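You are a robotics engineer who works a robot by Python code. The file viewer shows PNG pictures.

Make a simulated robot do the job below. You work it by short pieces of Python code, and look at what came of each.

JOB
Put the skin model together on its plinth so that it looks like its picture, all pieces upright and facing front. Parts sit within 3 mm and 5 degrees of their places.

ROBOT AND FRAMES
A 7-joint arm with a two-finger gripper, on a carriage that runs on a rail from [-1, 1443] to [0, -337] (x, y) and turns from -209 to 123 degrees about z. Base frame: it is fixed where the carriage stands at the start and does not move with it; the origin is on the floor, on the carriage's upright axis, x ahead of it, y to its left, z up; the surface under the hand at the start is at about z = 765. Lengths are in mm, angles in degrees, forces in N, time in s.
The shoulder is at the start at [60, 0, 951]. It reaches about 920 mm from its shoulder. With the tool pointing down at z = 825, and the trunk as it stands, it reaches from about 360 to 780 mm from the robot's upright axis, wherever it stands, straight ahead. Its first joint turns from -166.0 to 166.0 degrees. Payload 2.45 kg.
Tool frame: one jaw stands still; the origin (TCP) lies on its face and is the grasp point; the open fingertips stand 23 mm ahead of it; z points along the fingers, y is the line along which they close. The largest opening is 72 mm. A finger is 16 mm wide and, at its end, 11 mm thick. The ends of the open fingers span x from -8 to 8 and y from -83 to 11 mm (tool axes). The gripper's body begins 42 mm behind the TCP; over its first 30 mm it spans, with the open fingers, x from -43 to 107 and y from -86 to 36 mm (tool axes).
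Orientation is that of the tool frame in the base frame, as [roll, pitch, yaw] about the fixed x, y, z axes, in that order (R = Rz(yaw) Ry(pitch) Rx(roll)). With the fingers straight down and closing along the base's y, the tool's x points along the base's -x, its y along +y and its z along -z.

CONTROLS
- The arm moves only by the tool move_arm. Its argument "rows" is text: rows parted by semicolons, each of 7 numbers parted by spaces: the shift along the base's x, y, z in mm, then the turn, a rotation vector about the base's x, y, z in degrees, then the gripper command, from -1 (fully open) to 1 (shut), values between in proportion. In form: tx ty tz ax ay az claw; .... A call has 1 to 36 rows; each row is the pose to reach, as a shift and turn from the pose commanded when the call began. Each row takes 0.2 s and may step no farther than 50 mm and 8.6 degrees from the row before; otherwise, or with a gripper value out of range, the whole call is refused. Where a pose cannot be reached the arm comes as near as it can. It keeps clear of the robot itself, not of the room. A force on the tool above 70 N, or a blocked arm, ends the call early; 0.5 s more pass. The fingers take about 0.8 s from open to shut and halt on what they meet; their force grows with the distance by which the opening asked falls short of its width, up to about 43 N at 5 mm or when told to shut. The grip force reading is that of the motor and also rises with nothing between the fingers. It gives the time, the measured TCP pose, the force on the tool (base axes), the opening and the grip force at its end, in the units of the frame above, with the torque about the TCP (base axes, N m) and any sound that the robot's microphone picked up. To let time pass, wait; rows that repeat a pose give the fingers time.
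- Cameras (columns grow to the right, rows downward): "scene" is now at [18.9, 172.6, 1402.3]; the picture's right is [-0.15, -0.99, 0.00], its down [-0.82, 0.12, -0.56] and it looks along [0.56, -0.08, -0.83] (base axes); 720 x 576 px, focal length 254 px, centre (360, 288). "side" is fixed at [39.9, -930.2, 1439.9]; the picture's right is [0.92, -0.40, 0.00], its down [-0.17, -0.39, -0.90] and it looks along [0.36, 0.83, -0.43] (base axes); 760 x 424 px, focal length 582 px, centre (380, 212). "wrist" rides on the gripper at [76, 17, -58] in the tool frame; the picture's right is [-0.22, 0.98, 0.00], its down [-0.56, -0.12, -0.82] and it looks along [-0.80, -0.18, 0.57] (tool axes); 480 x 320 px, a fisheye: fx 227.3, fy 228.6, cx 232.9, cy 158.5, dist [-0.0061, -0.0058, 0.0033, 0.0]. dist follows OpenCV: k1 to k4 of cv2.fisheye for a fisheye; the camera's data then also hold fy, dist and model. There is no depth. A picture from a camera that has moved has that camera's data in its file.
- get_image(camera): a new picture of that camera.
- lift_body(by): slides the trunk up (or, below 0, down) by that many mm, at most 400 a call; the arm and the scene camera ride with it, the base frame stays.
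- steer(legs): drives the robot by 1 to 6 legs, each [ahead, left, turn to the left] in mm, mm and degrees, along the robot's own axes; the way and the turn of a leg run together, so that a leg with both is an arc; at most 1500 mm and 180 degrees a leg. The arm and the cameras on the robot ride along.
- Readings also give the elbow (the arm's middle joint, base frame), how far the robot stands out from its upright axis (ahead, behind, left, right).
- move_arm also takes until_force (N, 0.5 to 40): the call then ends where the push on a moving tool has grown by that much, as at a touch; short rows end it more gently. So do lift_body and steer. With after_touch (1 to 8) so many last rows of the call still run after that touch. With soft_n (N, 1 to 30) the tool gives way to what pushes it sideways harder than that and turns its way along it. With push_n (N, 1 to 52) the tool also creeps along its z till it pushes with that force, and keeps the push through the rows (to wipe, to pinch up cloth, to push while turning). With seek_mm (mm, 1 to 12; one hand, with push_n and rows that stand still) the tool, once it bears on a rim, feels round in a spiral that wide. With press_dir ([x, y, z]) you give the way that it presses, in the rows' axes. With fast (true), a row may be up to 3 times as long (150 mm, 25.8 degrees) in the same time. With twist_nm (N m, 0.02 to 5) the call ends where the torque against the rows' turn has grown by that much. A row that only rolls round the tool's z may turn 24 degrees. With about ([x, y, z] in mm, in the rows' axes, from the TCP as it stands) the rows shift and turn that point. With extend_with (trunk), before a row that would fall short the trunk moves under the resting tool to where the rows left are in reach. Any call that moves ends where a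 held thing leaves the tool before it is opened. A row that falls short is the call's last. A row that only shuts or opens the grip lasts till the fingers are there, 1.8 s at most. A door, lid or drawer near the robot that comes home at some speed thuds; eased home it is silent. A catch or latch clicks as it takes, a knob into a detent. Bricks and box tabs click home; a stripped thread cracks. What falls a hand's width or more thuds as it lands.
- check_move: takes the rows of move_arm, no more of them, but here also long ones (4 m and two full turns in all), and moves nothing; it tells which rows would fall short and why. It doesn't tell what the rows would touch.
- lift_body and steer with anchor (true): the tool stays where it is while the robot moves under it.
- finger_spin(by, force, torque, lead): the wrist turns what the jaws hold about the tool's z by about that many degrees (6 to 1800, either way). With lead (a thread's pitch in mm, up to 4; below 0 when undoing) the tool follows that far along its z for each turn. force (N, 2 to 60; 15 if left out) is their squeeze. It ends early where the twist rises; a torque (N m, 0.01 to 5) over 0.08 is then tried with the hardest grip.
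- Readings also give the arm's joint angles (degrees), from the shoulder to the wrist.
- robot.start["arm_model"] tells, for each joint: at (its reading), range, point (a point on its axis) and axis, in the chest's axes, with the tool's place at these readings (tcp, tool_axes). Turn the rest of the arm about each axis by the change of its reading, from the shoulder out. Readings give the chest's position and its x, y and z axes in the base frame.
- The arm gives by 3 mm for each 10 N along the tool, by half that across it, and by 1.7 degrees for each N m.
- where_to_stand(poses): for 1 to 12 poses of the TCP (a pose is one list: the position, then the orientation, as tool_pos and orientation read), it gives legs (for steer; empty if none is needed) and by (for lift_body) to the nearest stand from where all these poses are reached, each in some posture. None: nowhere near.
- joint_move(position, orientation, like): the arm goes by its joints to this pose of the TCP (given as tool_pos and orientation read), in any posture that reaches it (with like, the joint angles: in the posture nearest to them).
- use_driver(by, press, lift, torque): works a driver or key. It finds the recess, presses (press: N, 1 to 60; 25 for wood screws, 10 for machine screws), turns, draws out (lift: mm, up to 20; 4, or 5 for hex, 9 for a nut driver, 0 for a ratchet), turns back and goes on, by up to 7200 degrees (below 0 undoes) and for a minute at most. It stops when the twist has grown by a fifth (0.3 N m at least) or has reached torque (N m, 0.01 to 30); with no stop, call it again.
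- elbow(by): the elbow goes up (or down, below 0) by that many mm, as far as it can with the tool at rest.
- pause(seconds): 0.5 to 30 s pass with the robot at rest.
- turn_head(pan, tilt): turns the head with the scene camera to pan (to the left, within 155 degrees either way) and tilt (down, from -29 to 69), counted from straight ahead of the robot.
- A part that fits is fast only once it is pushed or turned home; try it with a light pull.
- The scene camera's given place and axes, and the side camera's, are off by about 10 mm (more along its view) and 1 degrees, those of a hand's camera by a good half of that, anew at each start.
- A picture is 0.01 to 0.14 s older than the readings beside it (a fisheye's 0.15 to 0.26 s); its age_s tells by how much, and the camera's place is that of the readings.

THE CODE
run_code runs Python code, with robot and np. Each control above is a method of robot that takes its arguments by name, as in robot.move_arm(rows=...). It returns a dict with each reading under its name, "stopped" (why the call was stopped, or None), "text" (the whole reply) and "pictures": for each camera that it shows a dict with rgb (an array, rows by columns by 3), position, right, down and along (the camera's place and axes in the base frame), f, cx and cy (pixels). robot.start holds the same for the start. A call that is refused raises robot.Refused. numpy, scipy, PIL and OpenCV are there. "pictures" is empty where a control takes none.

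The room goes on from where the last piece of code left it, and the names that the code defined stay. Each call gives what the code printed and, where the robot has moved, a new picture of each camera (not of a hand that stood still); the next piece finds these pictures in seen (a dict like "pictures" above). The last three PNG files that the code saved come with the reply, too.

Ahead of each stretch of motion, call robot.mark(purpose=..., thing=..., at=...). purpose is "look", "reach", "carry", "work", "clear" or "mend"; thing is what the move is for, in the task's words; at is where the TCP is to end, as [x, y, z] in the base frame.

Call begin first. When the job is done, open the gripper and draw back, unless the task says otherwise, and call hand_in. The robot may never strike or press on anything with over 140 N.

Request:
begin()

```text
The code runs in /workdir/runs/start0.
clock: 0.0
tool_pos: [479.7, -245.4, 1069.1]
orientation: [-180.0, 0.0, 180.0]
ft_force: [-0.3, 1.1, -0.3]
moment: [0.0, -0.01, 0.0]
finger_gap: 72.1
grip_force: 0.1
joint angles: [31.3, 19.0, 1.2, 90.6, -24.5, 83.5, -54.2]
elbow: [202.1, -86.7, 1321.4]
trunk travel left (down, up): [-434.0, 156.0]
robot x, y, heading: [2.3, 2.0, -0.1]
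stands out: [544.0, 228.0, 1653.0, 547.0]
chest position: [-0.4, -0.9, 951.0]
chest axes: [[1.0, 0.0, 0.0], [0.0, 1.0, 0.0], [0.0, 0.0, 1.0]]
head pan, tilt: [-8.7, 55.7]
at 0 s; pictures: scene, wrist, side
```

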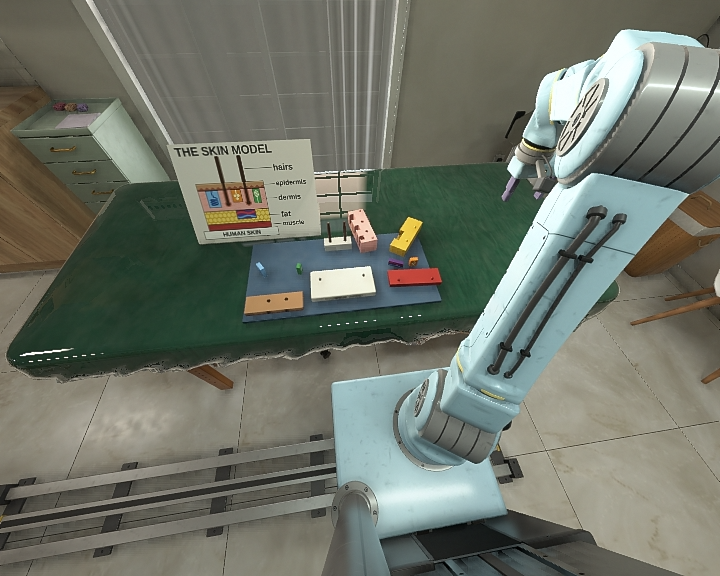

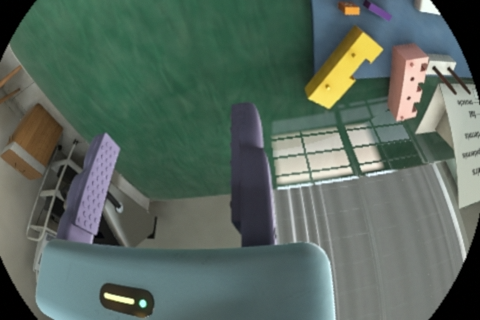

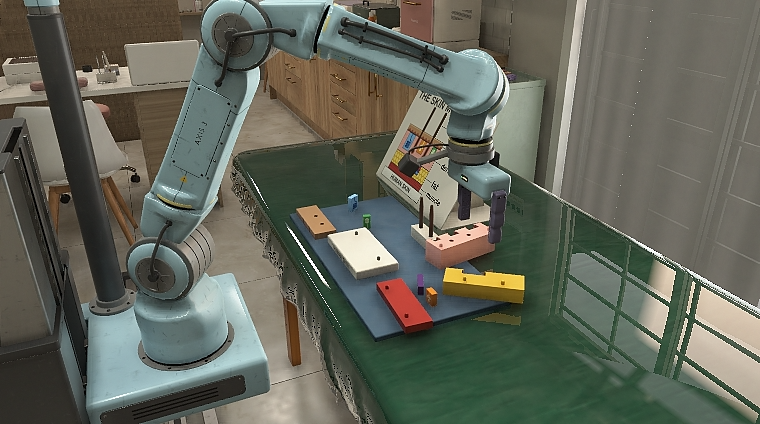

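```python
from PIL import Image
import cv2
print(robot.start.keys())
for k,v in robot.start.items():
    if k not in('pictures',): print(k, v)
P=robot.start['pictures']
for c in P:
    print(c,{k:(v if k!='rgb' else v.shape) for k,v in P[c].items()})
def crop(img,x0,y0,x1,y1,s,name):
    im=Image.fromarray(img[y0:y1,x0:x1]).resize((int((x1-x0)*s),int((y1-y0)*s)),Image.LANCZOS); im.save(name)
crop(P['scene']['rgb'],160,130,330,250,7,'a.png')
crop(P['scene']['rgb'],235,195,455,330,6,'b.png')
crop(P['side']['rgb'],280,170,540,350,5,'c.png')
```

```text
dict_keys(['stopped', 'text', 'clock', 'tool_pos', 'orientation', 'ft_force', 'moment', 'finger_gap', 'grip_force', 'joint angles', 'elbow', 'trunk travel left (down, up)', 'robot x, y, heading', 'stands out', 'chest position', 'chest axes', 'head pan, tilt', 'pictures', 'arm_model'])
stopped None
text clock: 0.0
tool_pos: [479.7, -245.4, 1069.1]
orientation: [-180.0, 0.0, 180.0]
ft_force: [-0.3, 1.1, -0.3]
moment: [0.0, -0.01, 0.0]
finger_gap: 72.1
grip_force: 0.1
joint angles: [31.3, 19.0, 1.2, 90.6, -24.5, 83.5, -54.2]
elbow: [202.1, -86.7, 1321.4]
trunk travel left (down, up): [-434.0, 156.0]
robot x, y, heading: [2.3, 2.0, -0.1]
stands out: [544.0, 228.0, 1653.0, 547.0]
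chest position: [-0.4, -0.9, 951.0]
chest axes: [[1.0, 0.0, 0.0], [0.0, 1.0, 0.0], [0.0, 0.0, 1.0]]
head pan, tilt: [-8.7, 55.7]
clock 0.0
tool_pos [479.7, -245.4, 1069.1]
orientation [-180.0, 0.0, 180.0]
ft_force [-0.3, 1.1, -0.3]
moment [0.0, -0.01, 0.0]
finger_gap 72.1
grip_force 0.1
joint angles [31.3, 19.0, 1.2, 90.6, -24.5, 83.5, -54.2]
elbow [202.1, -86.7, 1321.4]
trunk travel left (down, up) [-434.0, 156.0]
robot x, y, heading [2.3, 2.0, -0.1]
stands out [544.0, 228.0, 1653.0, 547.0]
chest position [-0.4, -0.9, 951.0]
chest axes [[1.0, 0.0, 0.0], [0.0, 1.0, 0.0], [0.0, 0.0, 1.0]]
head pan, tilt [-8.7, 55.7]
arm_model {'at': [31.34, 18.96, 1.16, 90.6, -24.46, 83.52, -54.17], 'range': [[-164.0, 164.0], [-84.0, 118.0], [-147.0, 147.0], [2.0, 147.0], [-164.0, 164.0], [-164.0, 164.0], [-172.0, 172.0]], 'point': [[60.0, 0.0, -168.4], [60.0, 0.0, 0.0], [93.8, -20.6, 115.2], [204.0, -86.7, 371.4], [299.5, -142.4, 372.8], [479.1, -246.6, 299.0], [479.1, -246.6, 229.0]], 'axis': [[0.0, 0.0, -1.0], [0.5201, 0.8541, 0.0], [0.2775, -0.169, 0.9457], [0.5036, 0.8639, 0.0066], [0.8152, -0.4726, -0.3348], [0.7021, 0.5069, -0.5001], [0.0, 0.0, -1.0]], 'slides': [False, False, False, False, False, False, False], 'tcp': [479.1, -246.6, 117.4], 'tool_axes': [[-1.0, 0.0, 0.0], [0.0, 1.0, 0.0], [0.0, 0.0, -1.0]]}
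scene {'position': array([  18.9,  172.6, 1402.3]), 'right': array([-0.1505, -0.9886,  0.    ]), 'down': array([-0.8166,  0.1243, -0.5636]), 'along': array([ 0.5572, -0.0848, -0.826 ]), 'f': 253.6, 'cx': 360.0, 'cy': 288.0, 'age_s': 0.033, 'rgb': (576, 720, 3)}
wrist {'position': array([ 404.5, -229.8, 1126.9]), 'right': array([ 0.2164,  0.9763, -0.0014]), 'down': array([ 0.5603, -0.123 ,  0.8192]), 'along': array([ 0.7996, -0.1781, -0.5735]), 'f': 227.3, 'cx': 232.9, 'cy': 158.5, 'fy': 228.6, 'dist': array([-0.0061, -0.0058,  0.0033,  0.    ]), 'model': 'fisheye', 'age_s': 0.234, 'rgb': (320, 480, 3)}
side {'position': array([  39.9, -930.2, 1439.9]), 'right': array([ 0.9154, -0.4026,  0.    ]), 'down': array([-0.1722, -0.3914, -0.904 ]), 'along': array([ 0.364 ,  0.8275, -0.4276]), 'f': 582.5, 'cx': 380.0, 'cy': 212.0, 'age_s': 0.059, 'rgb': (424, 760, 3)}
at 0 s; pictures: a.png, b.png, c.png
```

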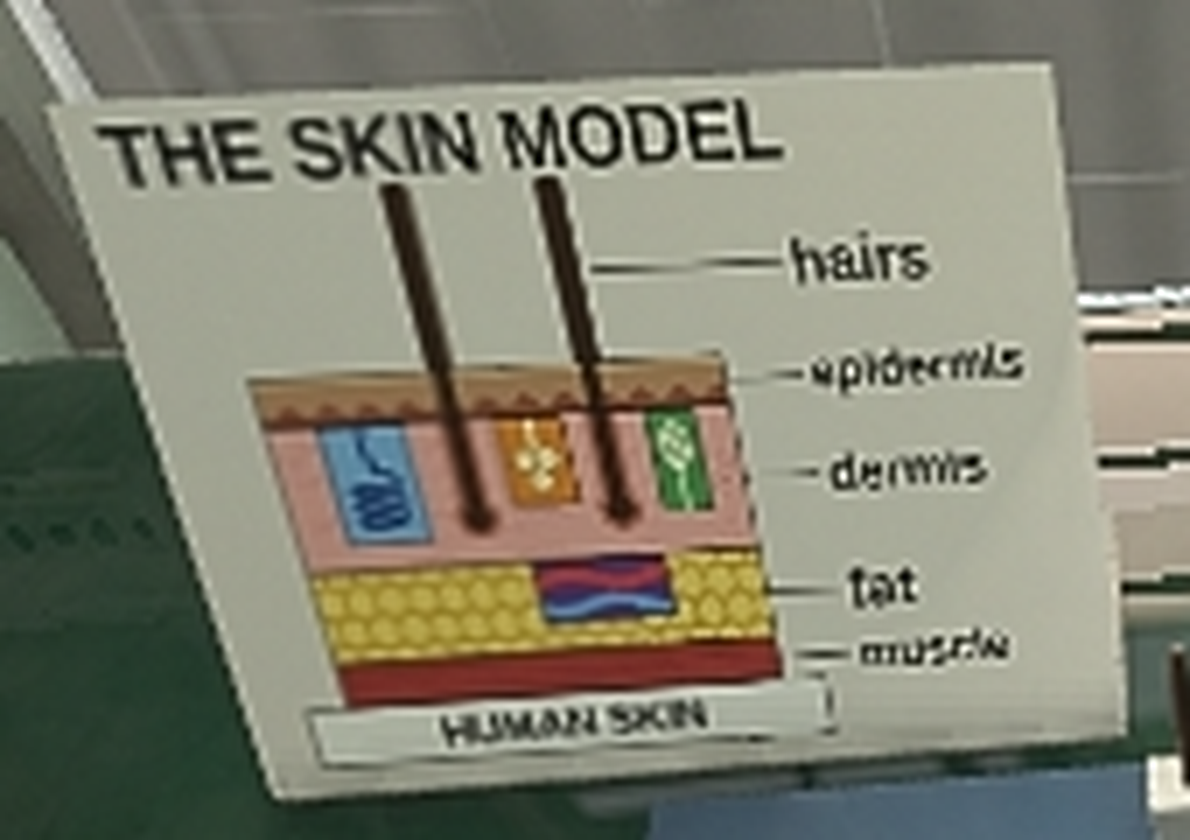

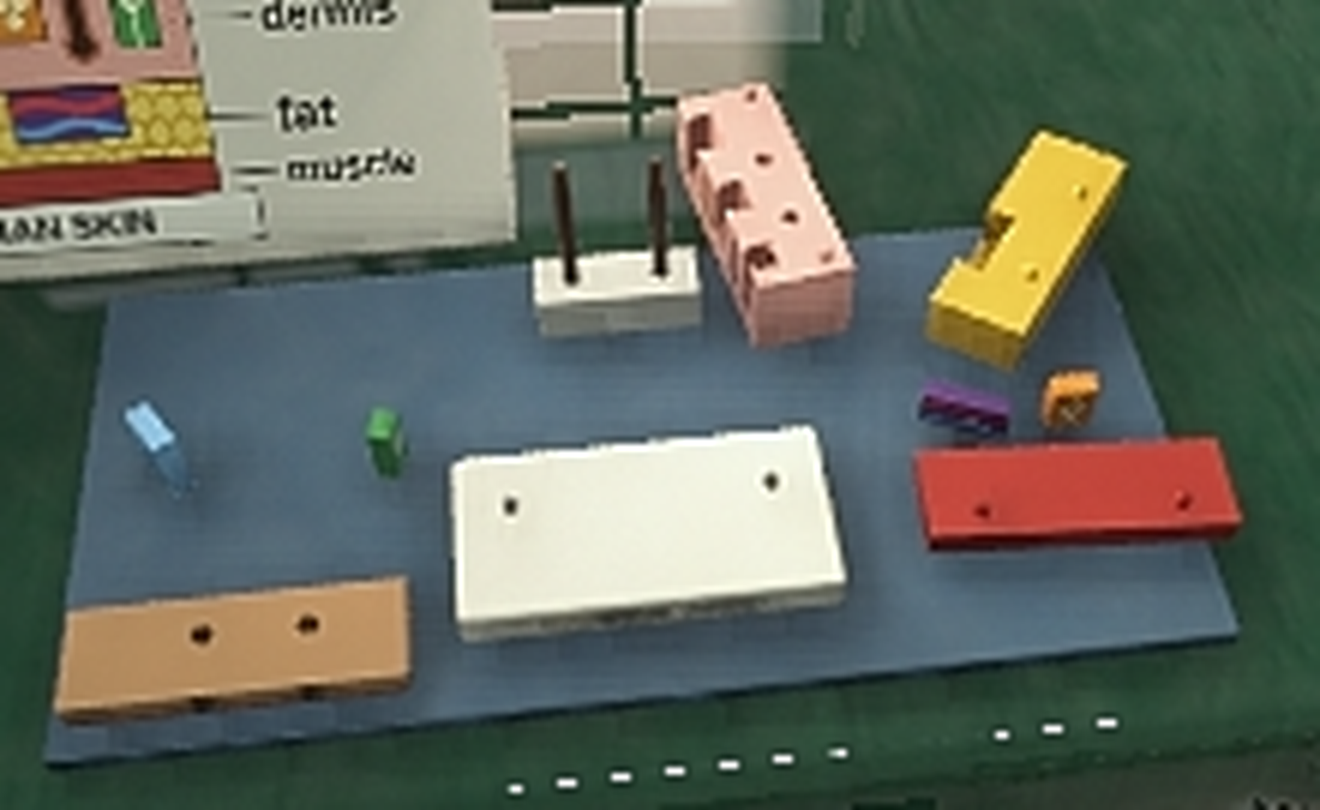

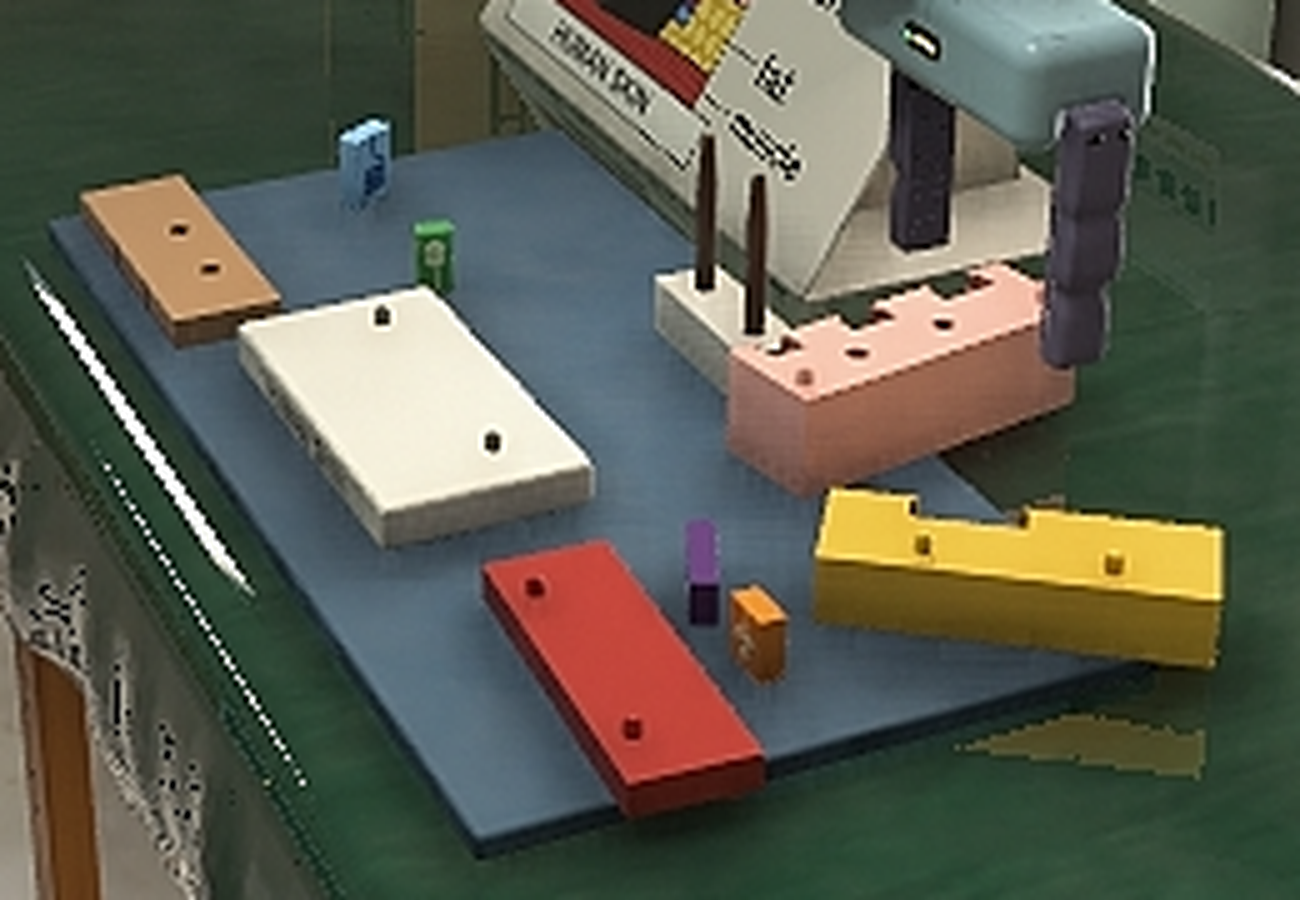

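```python
from scipy.spatial.transform import Rotation as Ro
from scipy.optimize import least_squares
import pickle
def grab(c,n=1):
    ims=[]
    for i in range(n):
        r=robot.get_image(camera=c); p=r['pictures'][c]; ims.append(p['rgb'].astype(float))
    p=dict(p); p['rgb']=np.clip(np.mean(ims,0)+.5,0,255).astype(np.uint8); p['_ims']=ims
    return p,r
def Rc(p): return np.array([p['right'],p['down'],p['along']])
def proj(p,X):
    X=np.atleast_2d(np.array(X,float)); v=(X-p['position'])@Rc(p).T
    if p.get('model')=='fisheye':
        r=np.hypot(v[:,0],v[:,1])+1e-12; th=np.arctan2(r,v[:,2]); k=p['dist']
        td=th*(1+k[0]*th**2+k[1]*th**4+k[2]*th**6+k[3]*th**8)
        return np.c_[p['cx']+p['f']*td*v[:,0]/r,p['cy']+p['fy']*td*v[:,1]/r]
    return np.c_[p['cx']+p['f']*v[:,0]/v[:,2],p['cy']+p['f']*v[:,1]/v[:,2]]
def ray(p,uv):
    uv=np.atleast_2d(np.array(uv,float))
    if p.get('model')=='fisheye':
        a=(uv[:,0]-p['cx'])/p['f']; b=(uv[:,1]-p['cy'])/p['fy']; td=np.hypot(a,b)+1e-12; th=td.copy(); k=p['dist']
        for i in range(12): th=td/(1+k[0]*th**2+k[1]*th**4+k[2]*th**6+k[3]*th**8)
        v=np.c_[np.sin(th)*a/td,np.sin(th)*b/td,np.cos(th)]
    else:
        v=np.c_[(uv[:,0]-p['cx'])/p['f'],(uv[:,1]-p['cy'])/p['f'],np.ones(len(uv))]; v/=np.linalg.norm(v,axis=1)[:,None]
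    return v@Rc(p)
def onz(p,uv,z):
    d=ray(p,uv); t=(z-p['position'][2])/d[:,2]; return p['position']+d*t[:,None]
def tri(obs):
    A=np.zeros((3,3));b=np.zeros(3)
    for p,uv in obs:
        d=ray(p,uv)[0]; M=np.eye(3)-np.outer(d,d); A+=M; b+=M@p['position']
    X=np.linalg.solve(A,b)
    return X,[np.round(proj(p,X)[0]-uv,1) for p,uv in obs]
np.set_printoptions(precision=2,suppress=True,linewidth=160)
S0,r=grab('scene',6); print(r['text'])
D0,r=grab('side',6)
W0,r=grab('wrist',6); print(r['text'])
for p in (S0,D0,W0): print(np.std(np.array(p['_ims']),0).mean())
def zoom(p,x0,y0,x1,y1,s,name,pts=None,lines=None,grid=10,gain=1.0):
    img=p['rgb'] if isinstance(p,dict) else p
    im=np.array(Image.fromarray(img[y0:y1,x0:x1]).resize((int((x1-x0)*s),int((y1-y0)*s)),Image.BICUBIC))
    if gain!=1: im=np.clip(im*gain,0,255).astype(np.uint8)
    T=lambda uv:(int(round(((uv[0]-x0+.5)*s-.5)*16)),int(round(((uv[1]-y0+.5)*s-.5)*16)))
    if grid:
        for x in range((x0//grid+1)*grid,x1,grid):
            X=int((x-x0+.5)*s); cv2.line(im,(X,0),(X,8),(255,255,0),1); cv2.putText(im,str(x),(X-12,20),0,.4,(255,255,0),1)
        for y in range((y0//grid+1)*grid,y1,grid):
            Y=int((y-y0+.5)*s); cv2.line(im,(0,Y),(8,Y),(255,255,0),1); cv2.putText(im,str(y),(10,Y+4),0,.4,(255,255,0),1)
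    if pts is not None:
        for q in pts: cv2.circle(im,T(q),3*16,(255,0,255),1,cv2.LINE_AA,4)
    if lines is not None:
        for L in lines:
            for a,b in zip(L[:-1],L[1:]): cv2.line(im,T(a),T(b),(0,255,255),1,cv2.LINE_AA,4)
    Image.fromarray(im).save(name)
zoom(S0,300,200,450,310,9,'a.png')
zoom(D0,320,190,530,345,6.5,'b.png')
zoom(W0,290,0,480,140,7,'c.png')
```

```text
taken
taken
0.659696291955771
0.6599382503612374
3.3546399873308594
at 0 s; pictures: a.png, b.png, c.png
```

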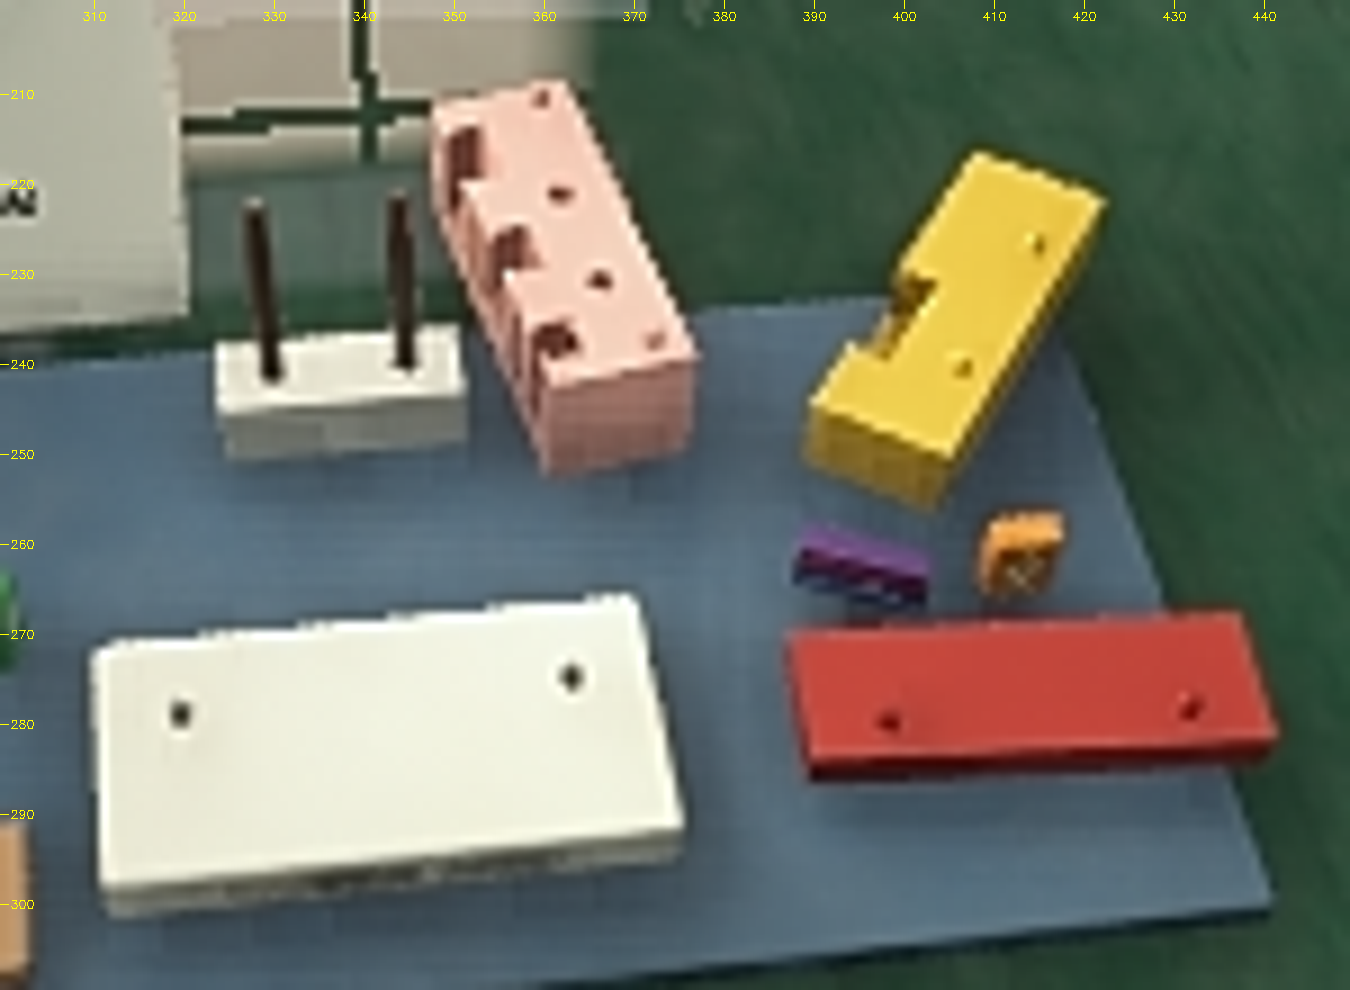

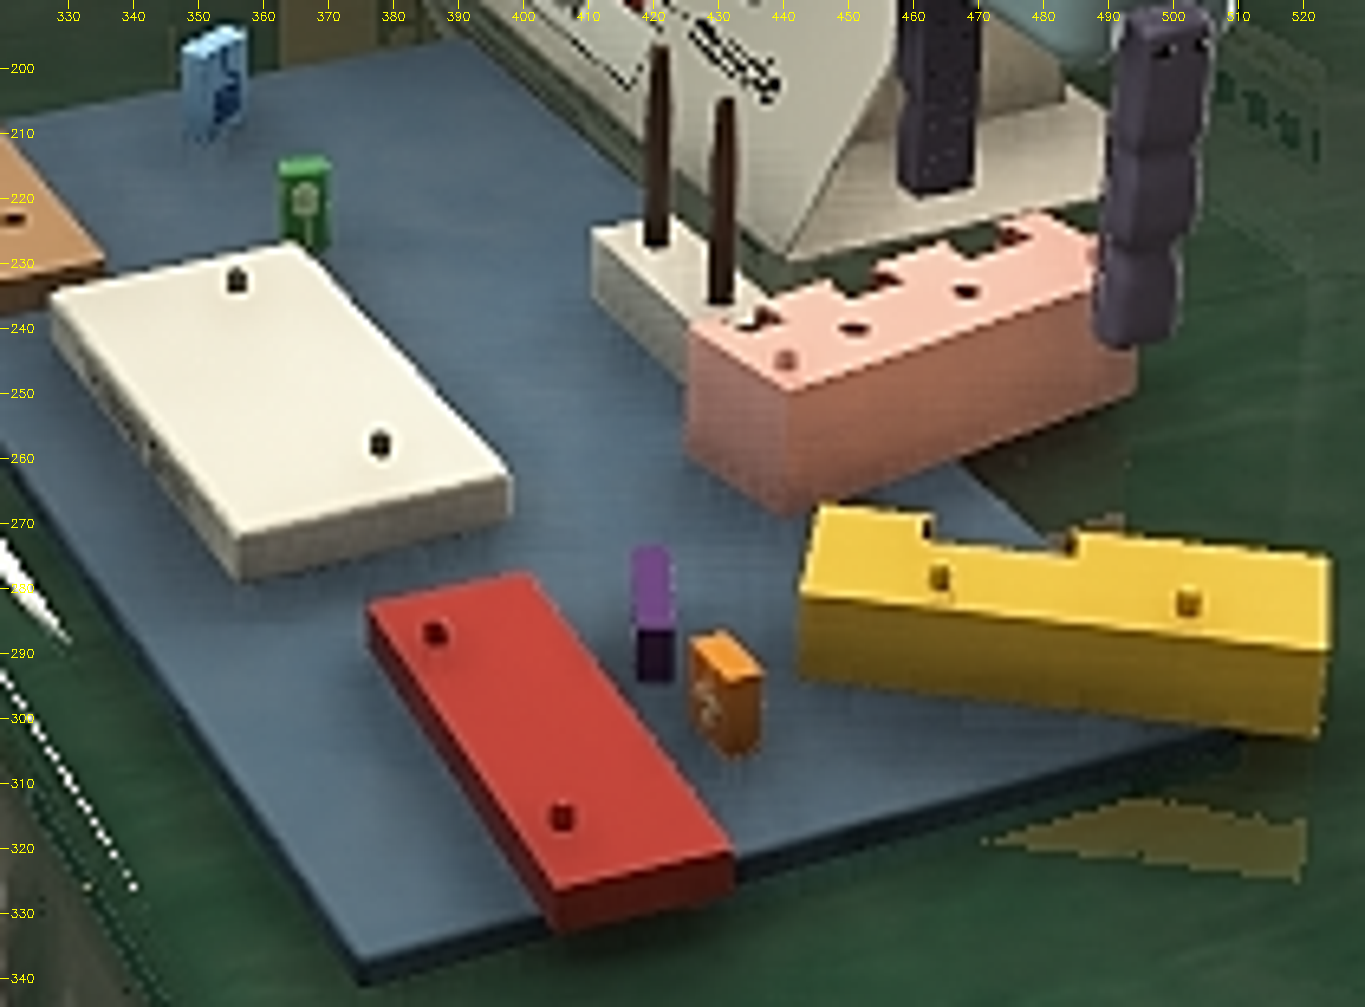

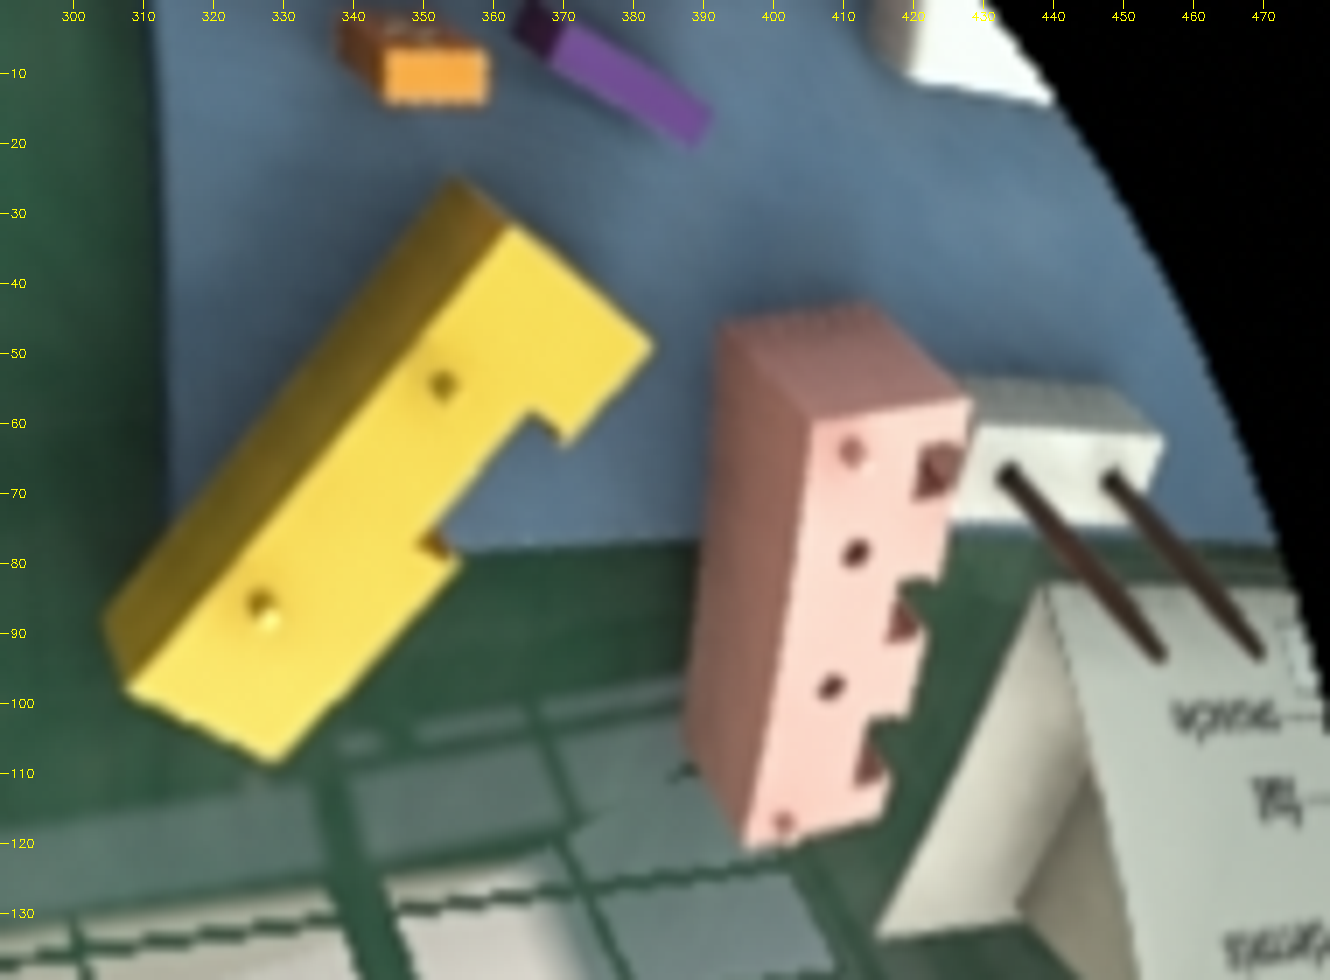

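```python
def unz(x0,y0,s): return lambda X,Y:np.array([x0+(X+.5)/s-.5,y0+(Y+.5)/s-.5])
a=unz(300,200,9); b=unz(320,190,6.5); c=unz(290,0,7)
a2=unz(235,195,6); b2=unz(280,170,5)
obs={
'pl_FL':[('S',a(101,888)),('D',b(48,293))],
'pl_FR':[('S',a(683,826)),('D',b(238,535))],
'pl_BR':[('S',a(636,594)),('D',b(512,472)),('W',c(912,80))],
'pl_BL':[('S',a(91,647)),('D',b(294,241))],
'pl_pL':[('S',a(180,714)),('D',b(237,280))],
'pl_pR':[('S',a(571,677)),('D',b(380,444))],
'r_nl':[('S',a(808,762)),('D',b(366,605))],
'r_nr':[('S',a(1277,735)),('D',b(556,890))],
'r_fr':[('S',a(1239,611)),('D',b(733,848))],
'r_fl':[('S',a(786,634)),('D',b(527,571))],
'y_1':[('S',a(809,403)),('D',b(819,503)),('W',c(655,347))],
'y_2':[('S',a(948,456)),('D',b(801,592)),('W',c(513,225))],
'y_3':[('S',a(1106,201)),('D',b(1328,649)),('W',c(124,689))],
'y_4':[('S',a(977,151)),('D',b(1330,556)),('W',c(275,767))],
'p_1':[('S',a(548,386)),('D',b(690,329)),('W',c(972,398))],
'p_2':[('S',a(697,354)),('D',b(792,390)),('W',c(812,420))],
'p_3':[('S',a(563,80)),('W',c(745,850))],
'p_4':[('S',a(431,103)),('D',b(1040,209)),('W',c(882,817))],
'p_h1':[('S',a(600,279)),('D',b(853,328)),('W',c(856,553))],
'p_h2':[('S',a(560,193)),('D',b(966,291)),('W',c(831,687))],
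'hR_t':[('S',a(399,194)),('D',b(726,98)),('W',c(1162,660))],
'hL_t':[('S',a(253,203)),('D',b(660,45)),('W',c(1262,657))],
'hR_b':[('S',a(405,364)),('D',b(720,300)),('W',c(1007,474))],
'hL_b':[('S',a(272,376)),('D',b(656,243)),('W',c(1111,480))],
'm_nr':[('S',a(1272,906)),('D',b(364,962))],
'm_nl':[('S',a2(45,762)),('D',b2(48,222))],
'm_fl':[('S',a2(108,298)),('D',b2(565,130))],
'e_nl':[('S',a2(55,712)),('D',b2(80,192))],
'e_nr':[('S',a2(410,675)),('D',b2(175,322))],
'e_fr':[('S',a2(407,577)),('D',b2(282,300))],
'e_fl':[('S',a2(68,611)),('D',b2(180,174))],
'o_top':[('S',a(1025,526)),('D',b(726,656)),('W',c(436,76))],
'v_top':[('S',a(866,552)),('D',b(654,587)),('W',c(632,85))],
'g_top':[('S',a2(382,422)),('D',b(304,164))],
'b_top':[('S',a2(149,424)),('D',b(214,39))],
}
cams0={'S':S0,'D':D0,'W':W0}
def adj(p,d):
    q=dict(p); R=Ro.from_rotvec(np.radians(d[3:6])).as_matrix()
    q['position']=p['position']+d[:3]
    for k in('right','down','along'): q[k]=R@p[k]
    return q
names=list(obs)
X0=np.array([tri([(cams0[k],uv) for k,uv in obs[n]])[0] for n in names])
def res(x):
    cs={k:adj(cams0[k],x[6*i:6*i+6]) for i,k in enumerate('SDW')}
    X=x[18:].reshape(-1,3); r=[]
    for n,Xi in zip(names,X):
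        for k,uv in obs[n]: r+=list((proj(cs[k],Xi)[0]-uv)/.4)
    r+=list(x[:18]/np.array([7,7,7,.7,.7,.7]*2+[4,4,4,.4,.4,.4]))
    Z=dict(zip(names,X[:,2]))
    for g in (['pl_FL','pl_FR','pl_BR','pl_BL'],['r_nl','r_nr','r_fr','r_fl'],['y_1','y_2','y_3','y_4'],['p_1','p_2','p_3','p_4','p_h1','p_h2'],['m_nr','m_nl','m_fl'],['e_nl','e_nr','e_fr','e_fl']):
        z=np.array([Z[k] for k in g]); r+=list((z-z.mean())/.3)
    return np.array(r)
s=least_squares(res,np.r_[np.zeros(18),X0.ravel()])
print(s.x[:18].reshape(3,6),s.cost)
XX=dict(zip(names,s.x[18:].reshape(-1,3)))
for n,x0 in zip(names,X0): print(n,XX[n],x0)
for g in (['pl_FL','pl_FR','pl_BR','pl_BL'],['r_nl','r_nr','r_fr','r_fl'],['y_1','y_2','y_3','y_4'],['p_1','p_2','p_3','p_4'],['e_nl','e_nr','e_fr','e_fl']):
    Q=np.array([XX[k] for k in g]); E=np.roll(Q,-1,0)-Q
    print(g[0],Q.mean(0),np.linalg.norm(E,axis=1),np.degrees(np.arctan2(E[:,1],E[:,0])))
cam_d0=s.x[:18].reshape(3,6)
zoom(S0,238,250,318,320,14,'a.png'); zoom(D0,285,185,385,245,12,'b.png')
```

```text
[[-5.32 -2.25  7.59 -1.05 -0.46  0.96]
 [ 1.49  3.14 -2.04  0.11  0.29 -0.  ]
 [ 1.25 -0.29 -1.82  0.11  0.2  -0.48]] 16.135287400560227
pl_FL [416.39 246.57 799.44] [419.58 253.47 793.05]
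pl_FR [417.02  59.94 799.46] [418.99  67.21 791.09]
pl_BR [515.53  60.32 799.48] [516.14  66.09 793.05]
pl_BL [514.15 247.82 799.47] [516.87 252.72 794.27]
pl_pL [479.41 218.71 803.94] [482.02 224.35 798.01]
pl_pR [479.22  87.92 803.78] [481.17  94.05 796.12]
r_nl [441.5   12.71 793.92] [443.51  20.07 784.27]
r_nr [ 431.44 -146.27  793.97] [ 432.85 -138.96  782.75]
r_fr [ 485.81 -149.67  794.02] [ 486.96 -143.51  783.48]
r_fl [496.48   9.61 793.95] [498.29  15.93 784.84]
y_1 [589.25 -15.35 810.41] [591.02  -9.89 802.57]
y_2 [556.96 -59.77 810.4 ] [559.16 -54.05 801.17]
y_3 [ 685.03 -154.73  810.45] [ 687.93 -151.13  801.48]
y_4 [ 719.2  -110.22  810.46] [ 721.23 -106.93  803.23]
p_1 [591.02  79.94 828.18] [592.39  85.64 821.78]
p_2 [600.03  25.43 828.29] [601.34  30.49 822.13]
p_3 [757.62  52.69 828.31] [749.7   54.59 826.71]
p_4 [748.72 106.97 828.34] [747.26 108.47 826.41]
p_h1 [641.56  54.68 828.32] [642.24  58.77 823.65]
p_h2 [690.66  62.67 828.29] [691.17  66.18 824.02]
hR_t [629.71 128.2  886.38] [628.75 130.89 883.7 ]
hL_t [629.59 177.91 886.37] [628.26 179.9  884.67]
hR_b [630.17 128.68 806.1 ] [630.55 132.91 801.88]
hL_b [630.03 178.12 806.34] [629.84 181.75 803.06]
m_nr [ 378.03 -132.36  775.81] [ 379.12 -123.86  763.6 ]
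m_nl [377.69 439.9  775.9 ] [381.69 446.26 772.85]
m_fl [677.78 441.3  775.77] [681.92 444.13 771.74]
e_nl [392.91 430.24 795.13] [397.16 436.71 791.17]
e_nr [392.79 269.64 795.09] [396.14 276.94 788.75]
e_fr [447.84 270.66 795.1 ] [451.14 276.95 789.29]
e_fl [448.1  430.84 795.12] [452.19 436.25 791.51]
o_top [521.05 -79.68 808.28] [523.15 -73.69 798.63]
v_top [524.82 -24.39 799.68] [526.47 -18.03 790.91]
g_top [531.63 279.64 814.24] [534.36 283.87 809.63]
b_top [539.6  393.84 819.29] [542.76 397.09 816.25]
pl_FL [465.77 153.66 799.46] [186.63  98.52 187.51  97.77] [ -89.81    0.22   90.42 -179.26]
r_nl [463.81 -68.41 793.96] [159.29  54.48 159.64  55.06] [-93.62  -3.58  86.17 176.78]
y_1 [637.61 -85.02 810.43] [ 54.92 159.43  56.12 160.9 ] [-126.01  -36.56   52.49  143.87]
p_1 [674.35  66.26 828.28] [ 55.25 159.92  55.01 160.  ] [ -80.61    9.81   99.31 -170.27]
e_nl [420.41 350.34 795.11] [160.61  55.06 160.17  55.19] [ -90.04    1.07   89.91 -179.38]
at 0 s; pictures: a.png, b.png
```

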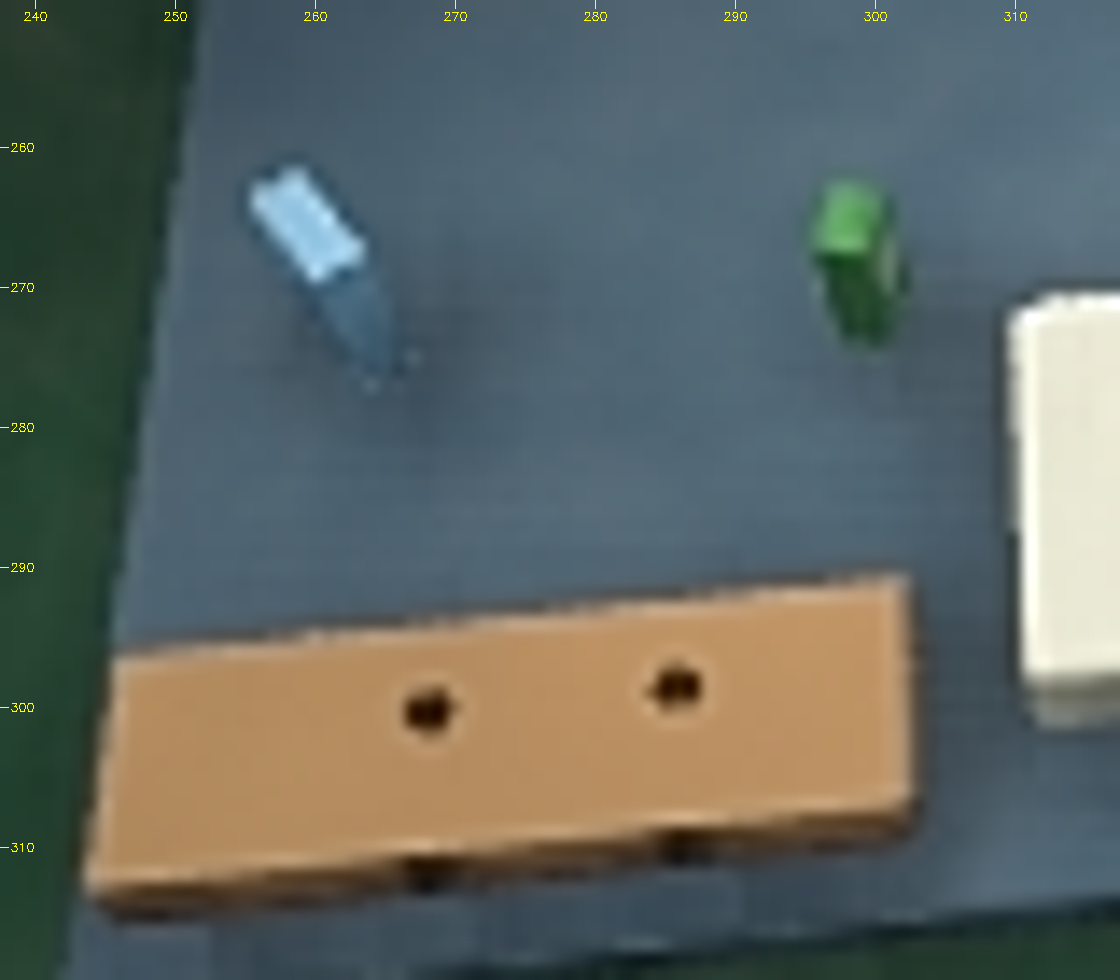

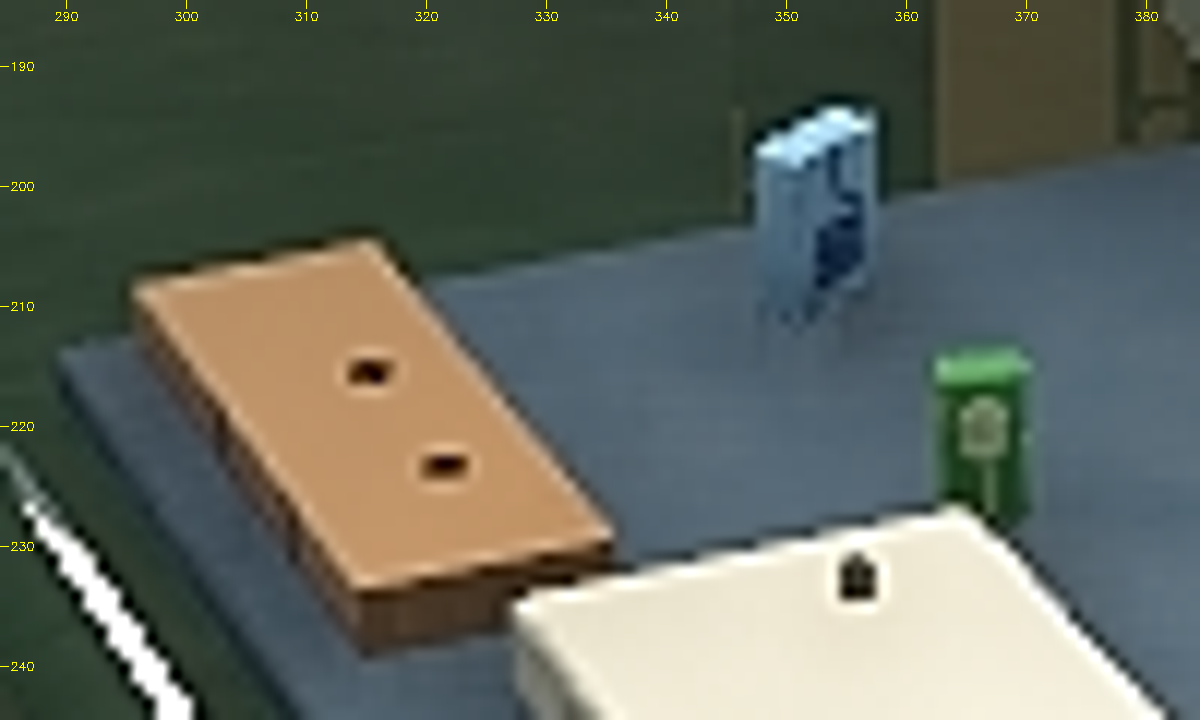

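```python
def Rpsi(psi,tilt=0):
    return Ro.from_euler('z',psi,degrees=True)*Ro.from_euler('y',-tilt,degrees=True)*Ro.from_matrix(np.diag([-1.,1,-1]))
def Rrd(r): return Ro.from_euler('xyz',r['orientation'],degrees=True)
ST={'p':np.array(robot.start['tool_pos'],float),'psi':0.,'tilt':0.,'gap':72.,'last':robot.start}
def claw(g): return float(np.clip(1-g/36.,-1,1))
def mkrows(Q):
    R0=Rpsi(ST['psi'],ST['tilt']); out=[]
    for q in Q:
        if abs(q[5]-ST['tilt'])<1e-9: rv=np.array([0,0,q[3]-ST['psi']])
        else: rv=(Rpsi(q[3],q[5])*R0.inv()).as_rotvec(degrees=True)
        out.append(' '.join('%.3f'%v for v in [*(np.array(q[:3])-ST['p']),*rv,claw(q[4])]))
    return '; '.join(out)
def plan(wps,v=42,w=8.0,blend=30,ramp=2.0,endslow=1.0):
    # wps: [x,y,z,psi,gap,(tilt)]; rounded corners, eased ends
    W=[np.r_[ST['p'],ST['psi'],ST['gap'],ST['tilt']]]+[np.array(list(q)+[0]*(6-len(q)),float) for q in wps]
    pts=[W[0]]
    for i in range(1,len(W)-1):
        la=np.linalg.norm((W[i]-W[i-1])[:3])+1e-9; lb=np.linalg.norm((W[i+1]-W[i])[:3])+1e-9
        bl=blend[i-1] if hasattr(blend,'__len__') else blend
        A=W[i]+(W[i-1]-W[i])*min(.5,bl/la); B=W[i]+(W[i+1]-W[i])*min(.5,bl/lb)
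        for t in np.linspace(0,1,16): pts.append((1-t)**2*A+2*t*(1-t)*W[i]+t*t*B)
    pts.append(W[-1]); pts=np.array(pts); d=np.diff(pts,axis=0)
    cost=np.maximum.reduce([np.linalg.norm(d[:,:3],axis=1)/v,np.hypot(d[:,3],d[:,5])/w,abs(d[:,4])/18])+1e-9
    S=np.r_[0,np.cumsum(cost)]; L=S[-1]
    n=int(np.ceil(L+ramp)); r=min(ramp,n/2)
    t=np.linspace(0,n,n*50+1); vel=np.minimum(1,np.minimum(t/r,(n-t)/r)); u=np.r_[0,np.cumsum((vel[1:]+vel[:-1])/2)]; u=u/u[-1]*L
    u=u[50::50]
    return np.array([np.interp(u,S,pts[:,k]) for k in range(6)]).T
def brief(r):
    print({k:r.get(k) for k in('stopped','clock','tool_pos','orientation','ft_force','moment','finger_gap','grip_force','joint angles')})
    known=('clock','tool_pos','orientation','ft_force','moment','finger_gap','grip_force','joint angles','elbow','trunk','robot x','stands','chest','head pan')
    for l in r['text'].split('\n'):
        if not l.startswith(known): print('  >',l)
def run(Q,**kw):
    Q=[np.array(list(q)+[0]*(6-len(q)),float) for q in Q]
    for i in range(0,len(Q),36):
        q=Q[i:i+36]
        r=robot.move_arm(rows=mkrows(q),**kw); ST['last']=r
        ST.update(p=np.array(q[-1][:3]),psi=float(q[-1][3]),gap=float(q[-1][4]),tilt=float(q[-1][5]))
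        if r['stopped'] or 'push_n' in kw:
            ST['p']=np.array(r['tool_pos'],float); print('RESYNC'); break
    brief(r); return r
def go(wps,kw={},**k): return run(plan(wps,**k),**kw)
def chk(wps,**k):
    Q=plan(wps,**k); print(len(Q),'rows',robot.check_move(rows=mkrows(Q[np.unique(np.linspace(0,len(Q)-1,min(36,len(Q))).astype(int))]))['text'])
SH={}
def snap(name,n=5):
    r=ST['last']
    SH[name]={'r':{k:v for k,v in r.items() if k!='pictures'}}
    for k,cn,m in(('W','wrist',n),('S','scene',1),('D','side',1)):
        p,_=grab(cn,m); p.pop('_ims'); SH[name][k]=p
    return SH[name]
SH['s0']={'r':robot.start,'W':W0,'S':S0,'D':D0}
wp=[[452,-150,965,52,66]]
chk(wp+[[432,-66,860,86.4,64],[432,-66,802,86.4,64]])
robot.mark(purpose='reach',thing='muscle layer',at=[434,-67,802])
r=go(wp); print(r['pictures'].keys())
s1=snap('s1'); zoom(s1['W'],0,0,480,320,3,'a.png',grid=20)
```

```text
14 rows every row is in reach
{'stopped': None, 'clock': 2.2, 'tool_pos': [451.3, -150.7, 962.7], 'orientation': [-179.9, -0.3, -127.8], 'ft_force': [-0.3, -0.4, -0.7], 'moment': [0.03, 0.0, 0.01], 'finger_gap': 65.3, 'grip_force': 0.1, 'joint angles': [31.1, 16.5, 12.2, 115.0, -20.2, 57.4, -83.6]}
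  > joints allow a turn about the tool's z of: [360.0, -120.0]
dict_keys([])
at 2 s; pictures: scene, wrist, side, a.png
```

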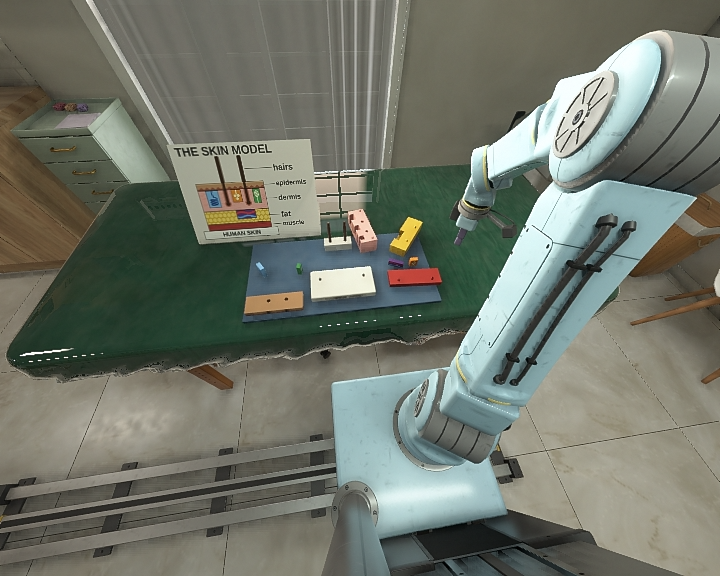

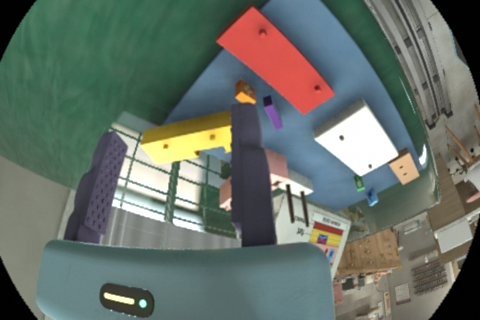

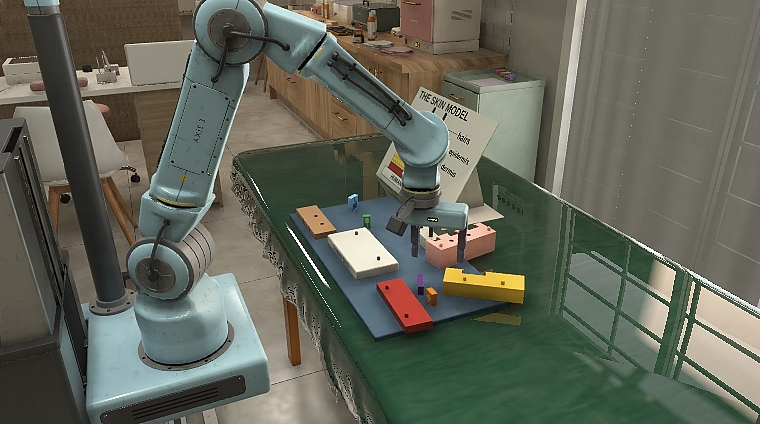

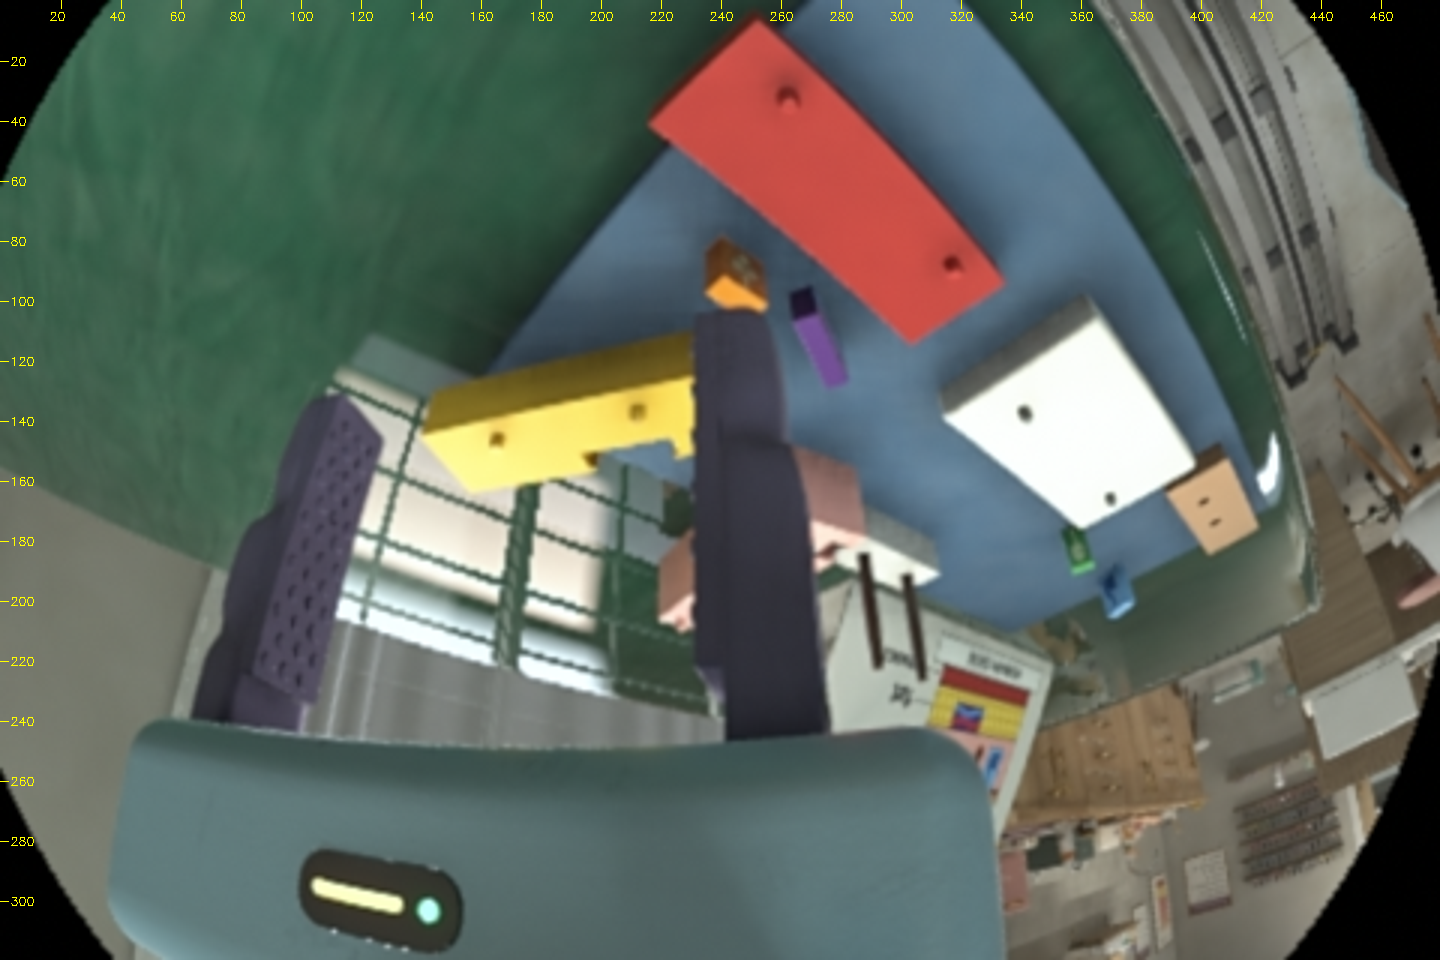

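```python
R00=Rrd(robot.start).as_matrix(); p00=np.array(robot.start['tool_pos'])
print('cam in tool',R00.T@(W0['position']-p00)); print(Rc(W0)@R00)
camT_p=R00.T@(W0['position']-p00); camT_R=Rc(W0)@R00
def toolpose(W):
    R=Ro.from_matrix(Rc(W).T@camT_R); p=W['position']-R.apply(camT_p); return p,R
def tp(W):
    p,R=toolpose(W); return p,R.as_euler('xyz',degrees=True)
print(tp(s1['W']),tp(seen['wrist']))
r=go([[432,-67,865,86.4,64]])
s2=snap('s2'); print(tp(s2['W'])); zoom(s2['W'],0,0,480,320,3,'a.png',grid=20)
print(s2['S']['position'],s2['S']['along'],r['chest position'],r['robot x, y, heading'])
```

```text
cam in tool [ 75.2  15.6 -57.8]
[[-0.22  0.98  0.  ]
 [-0.56 -0.12 -0.82]
 [-0.8  -0.18  0.57]]
(array([ 449.98, -150.06,  964.6 ]), array([ 179.95,   -0.37, -127.95])) (array([ 449.98, -150.06,  964.6 ]), array([ 179.95,   -0.37, -127.95]))
{'stopped': None, 'clock': 3.9, 'tool_pos': [432.8, -68.1, 864.2], 'orientation': [-179.8, -0.1, -93.4], 'ft_force': [-0.3, -0.2, 0.0], 'moment': [0.0, 0.01, 0.0], 'finger_gap': 65.3, 'grip_force': 0.0, 'joint angles': [25.6, 23.1, 18.4, 129.2, -23.4, 34.0, -90.9]}
  > joints allow a turn about the tool's z of: [360.0, -110.0]
(array([431.81, -67.67, 865.38]), array([-179.92,   -0.03,  -93.64]))
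[  19.2  172.7 1402.3] [ 0.56 -0.08 -0.83] [-0.2, -0.8, 951.0] [2.3, 2.0, -0.1]
at 4 s; pictures: scene, wrist, side, a.png
```

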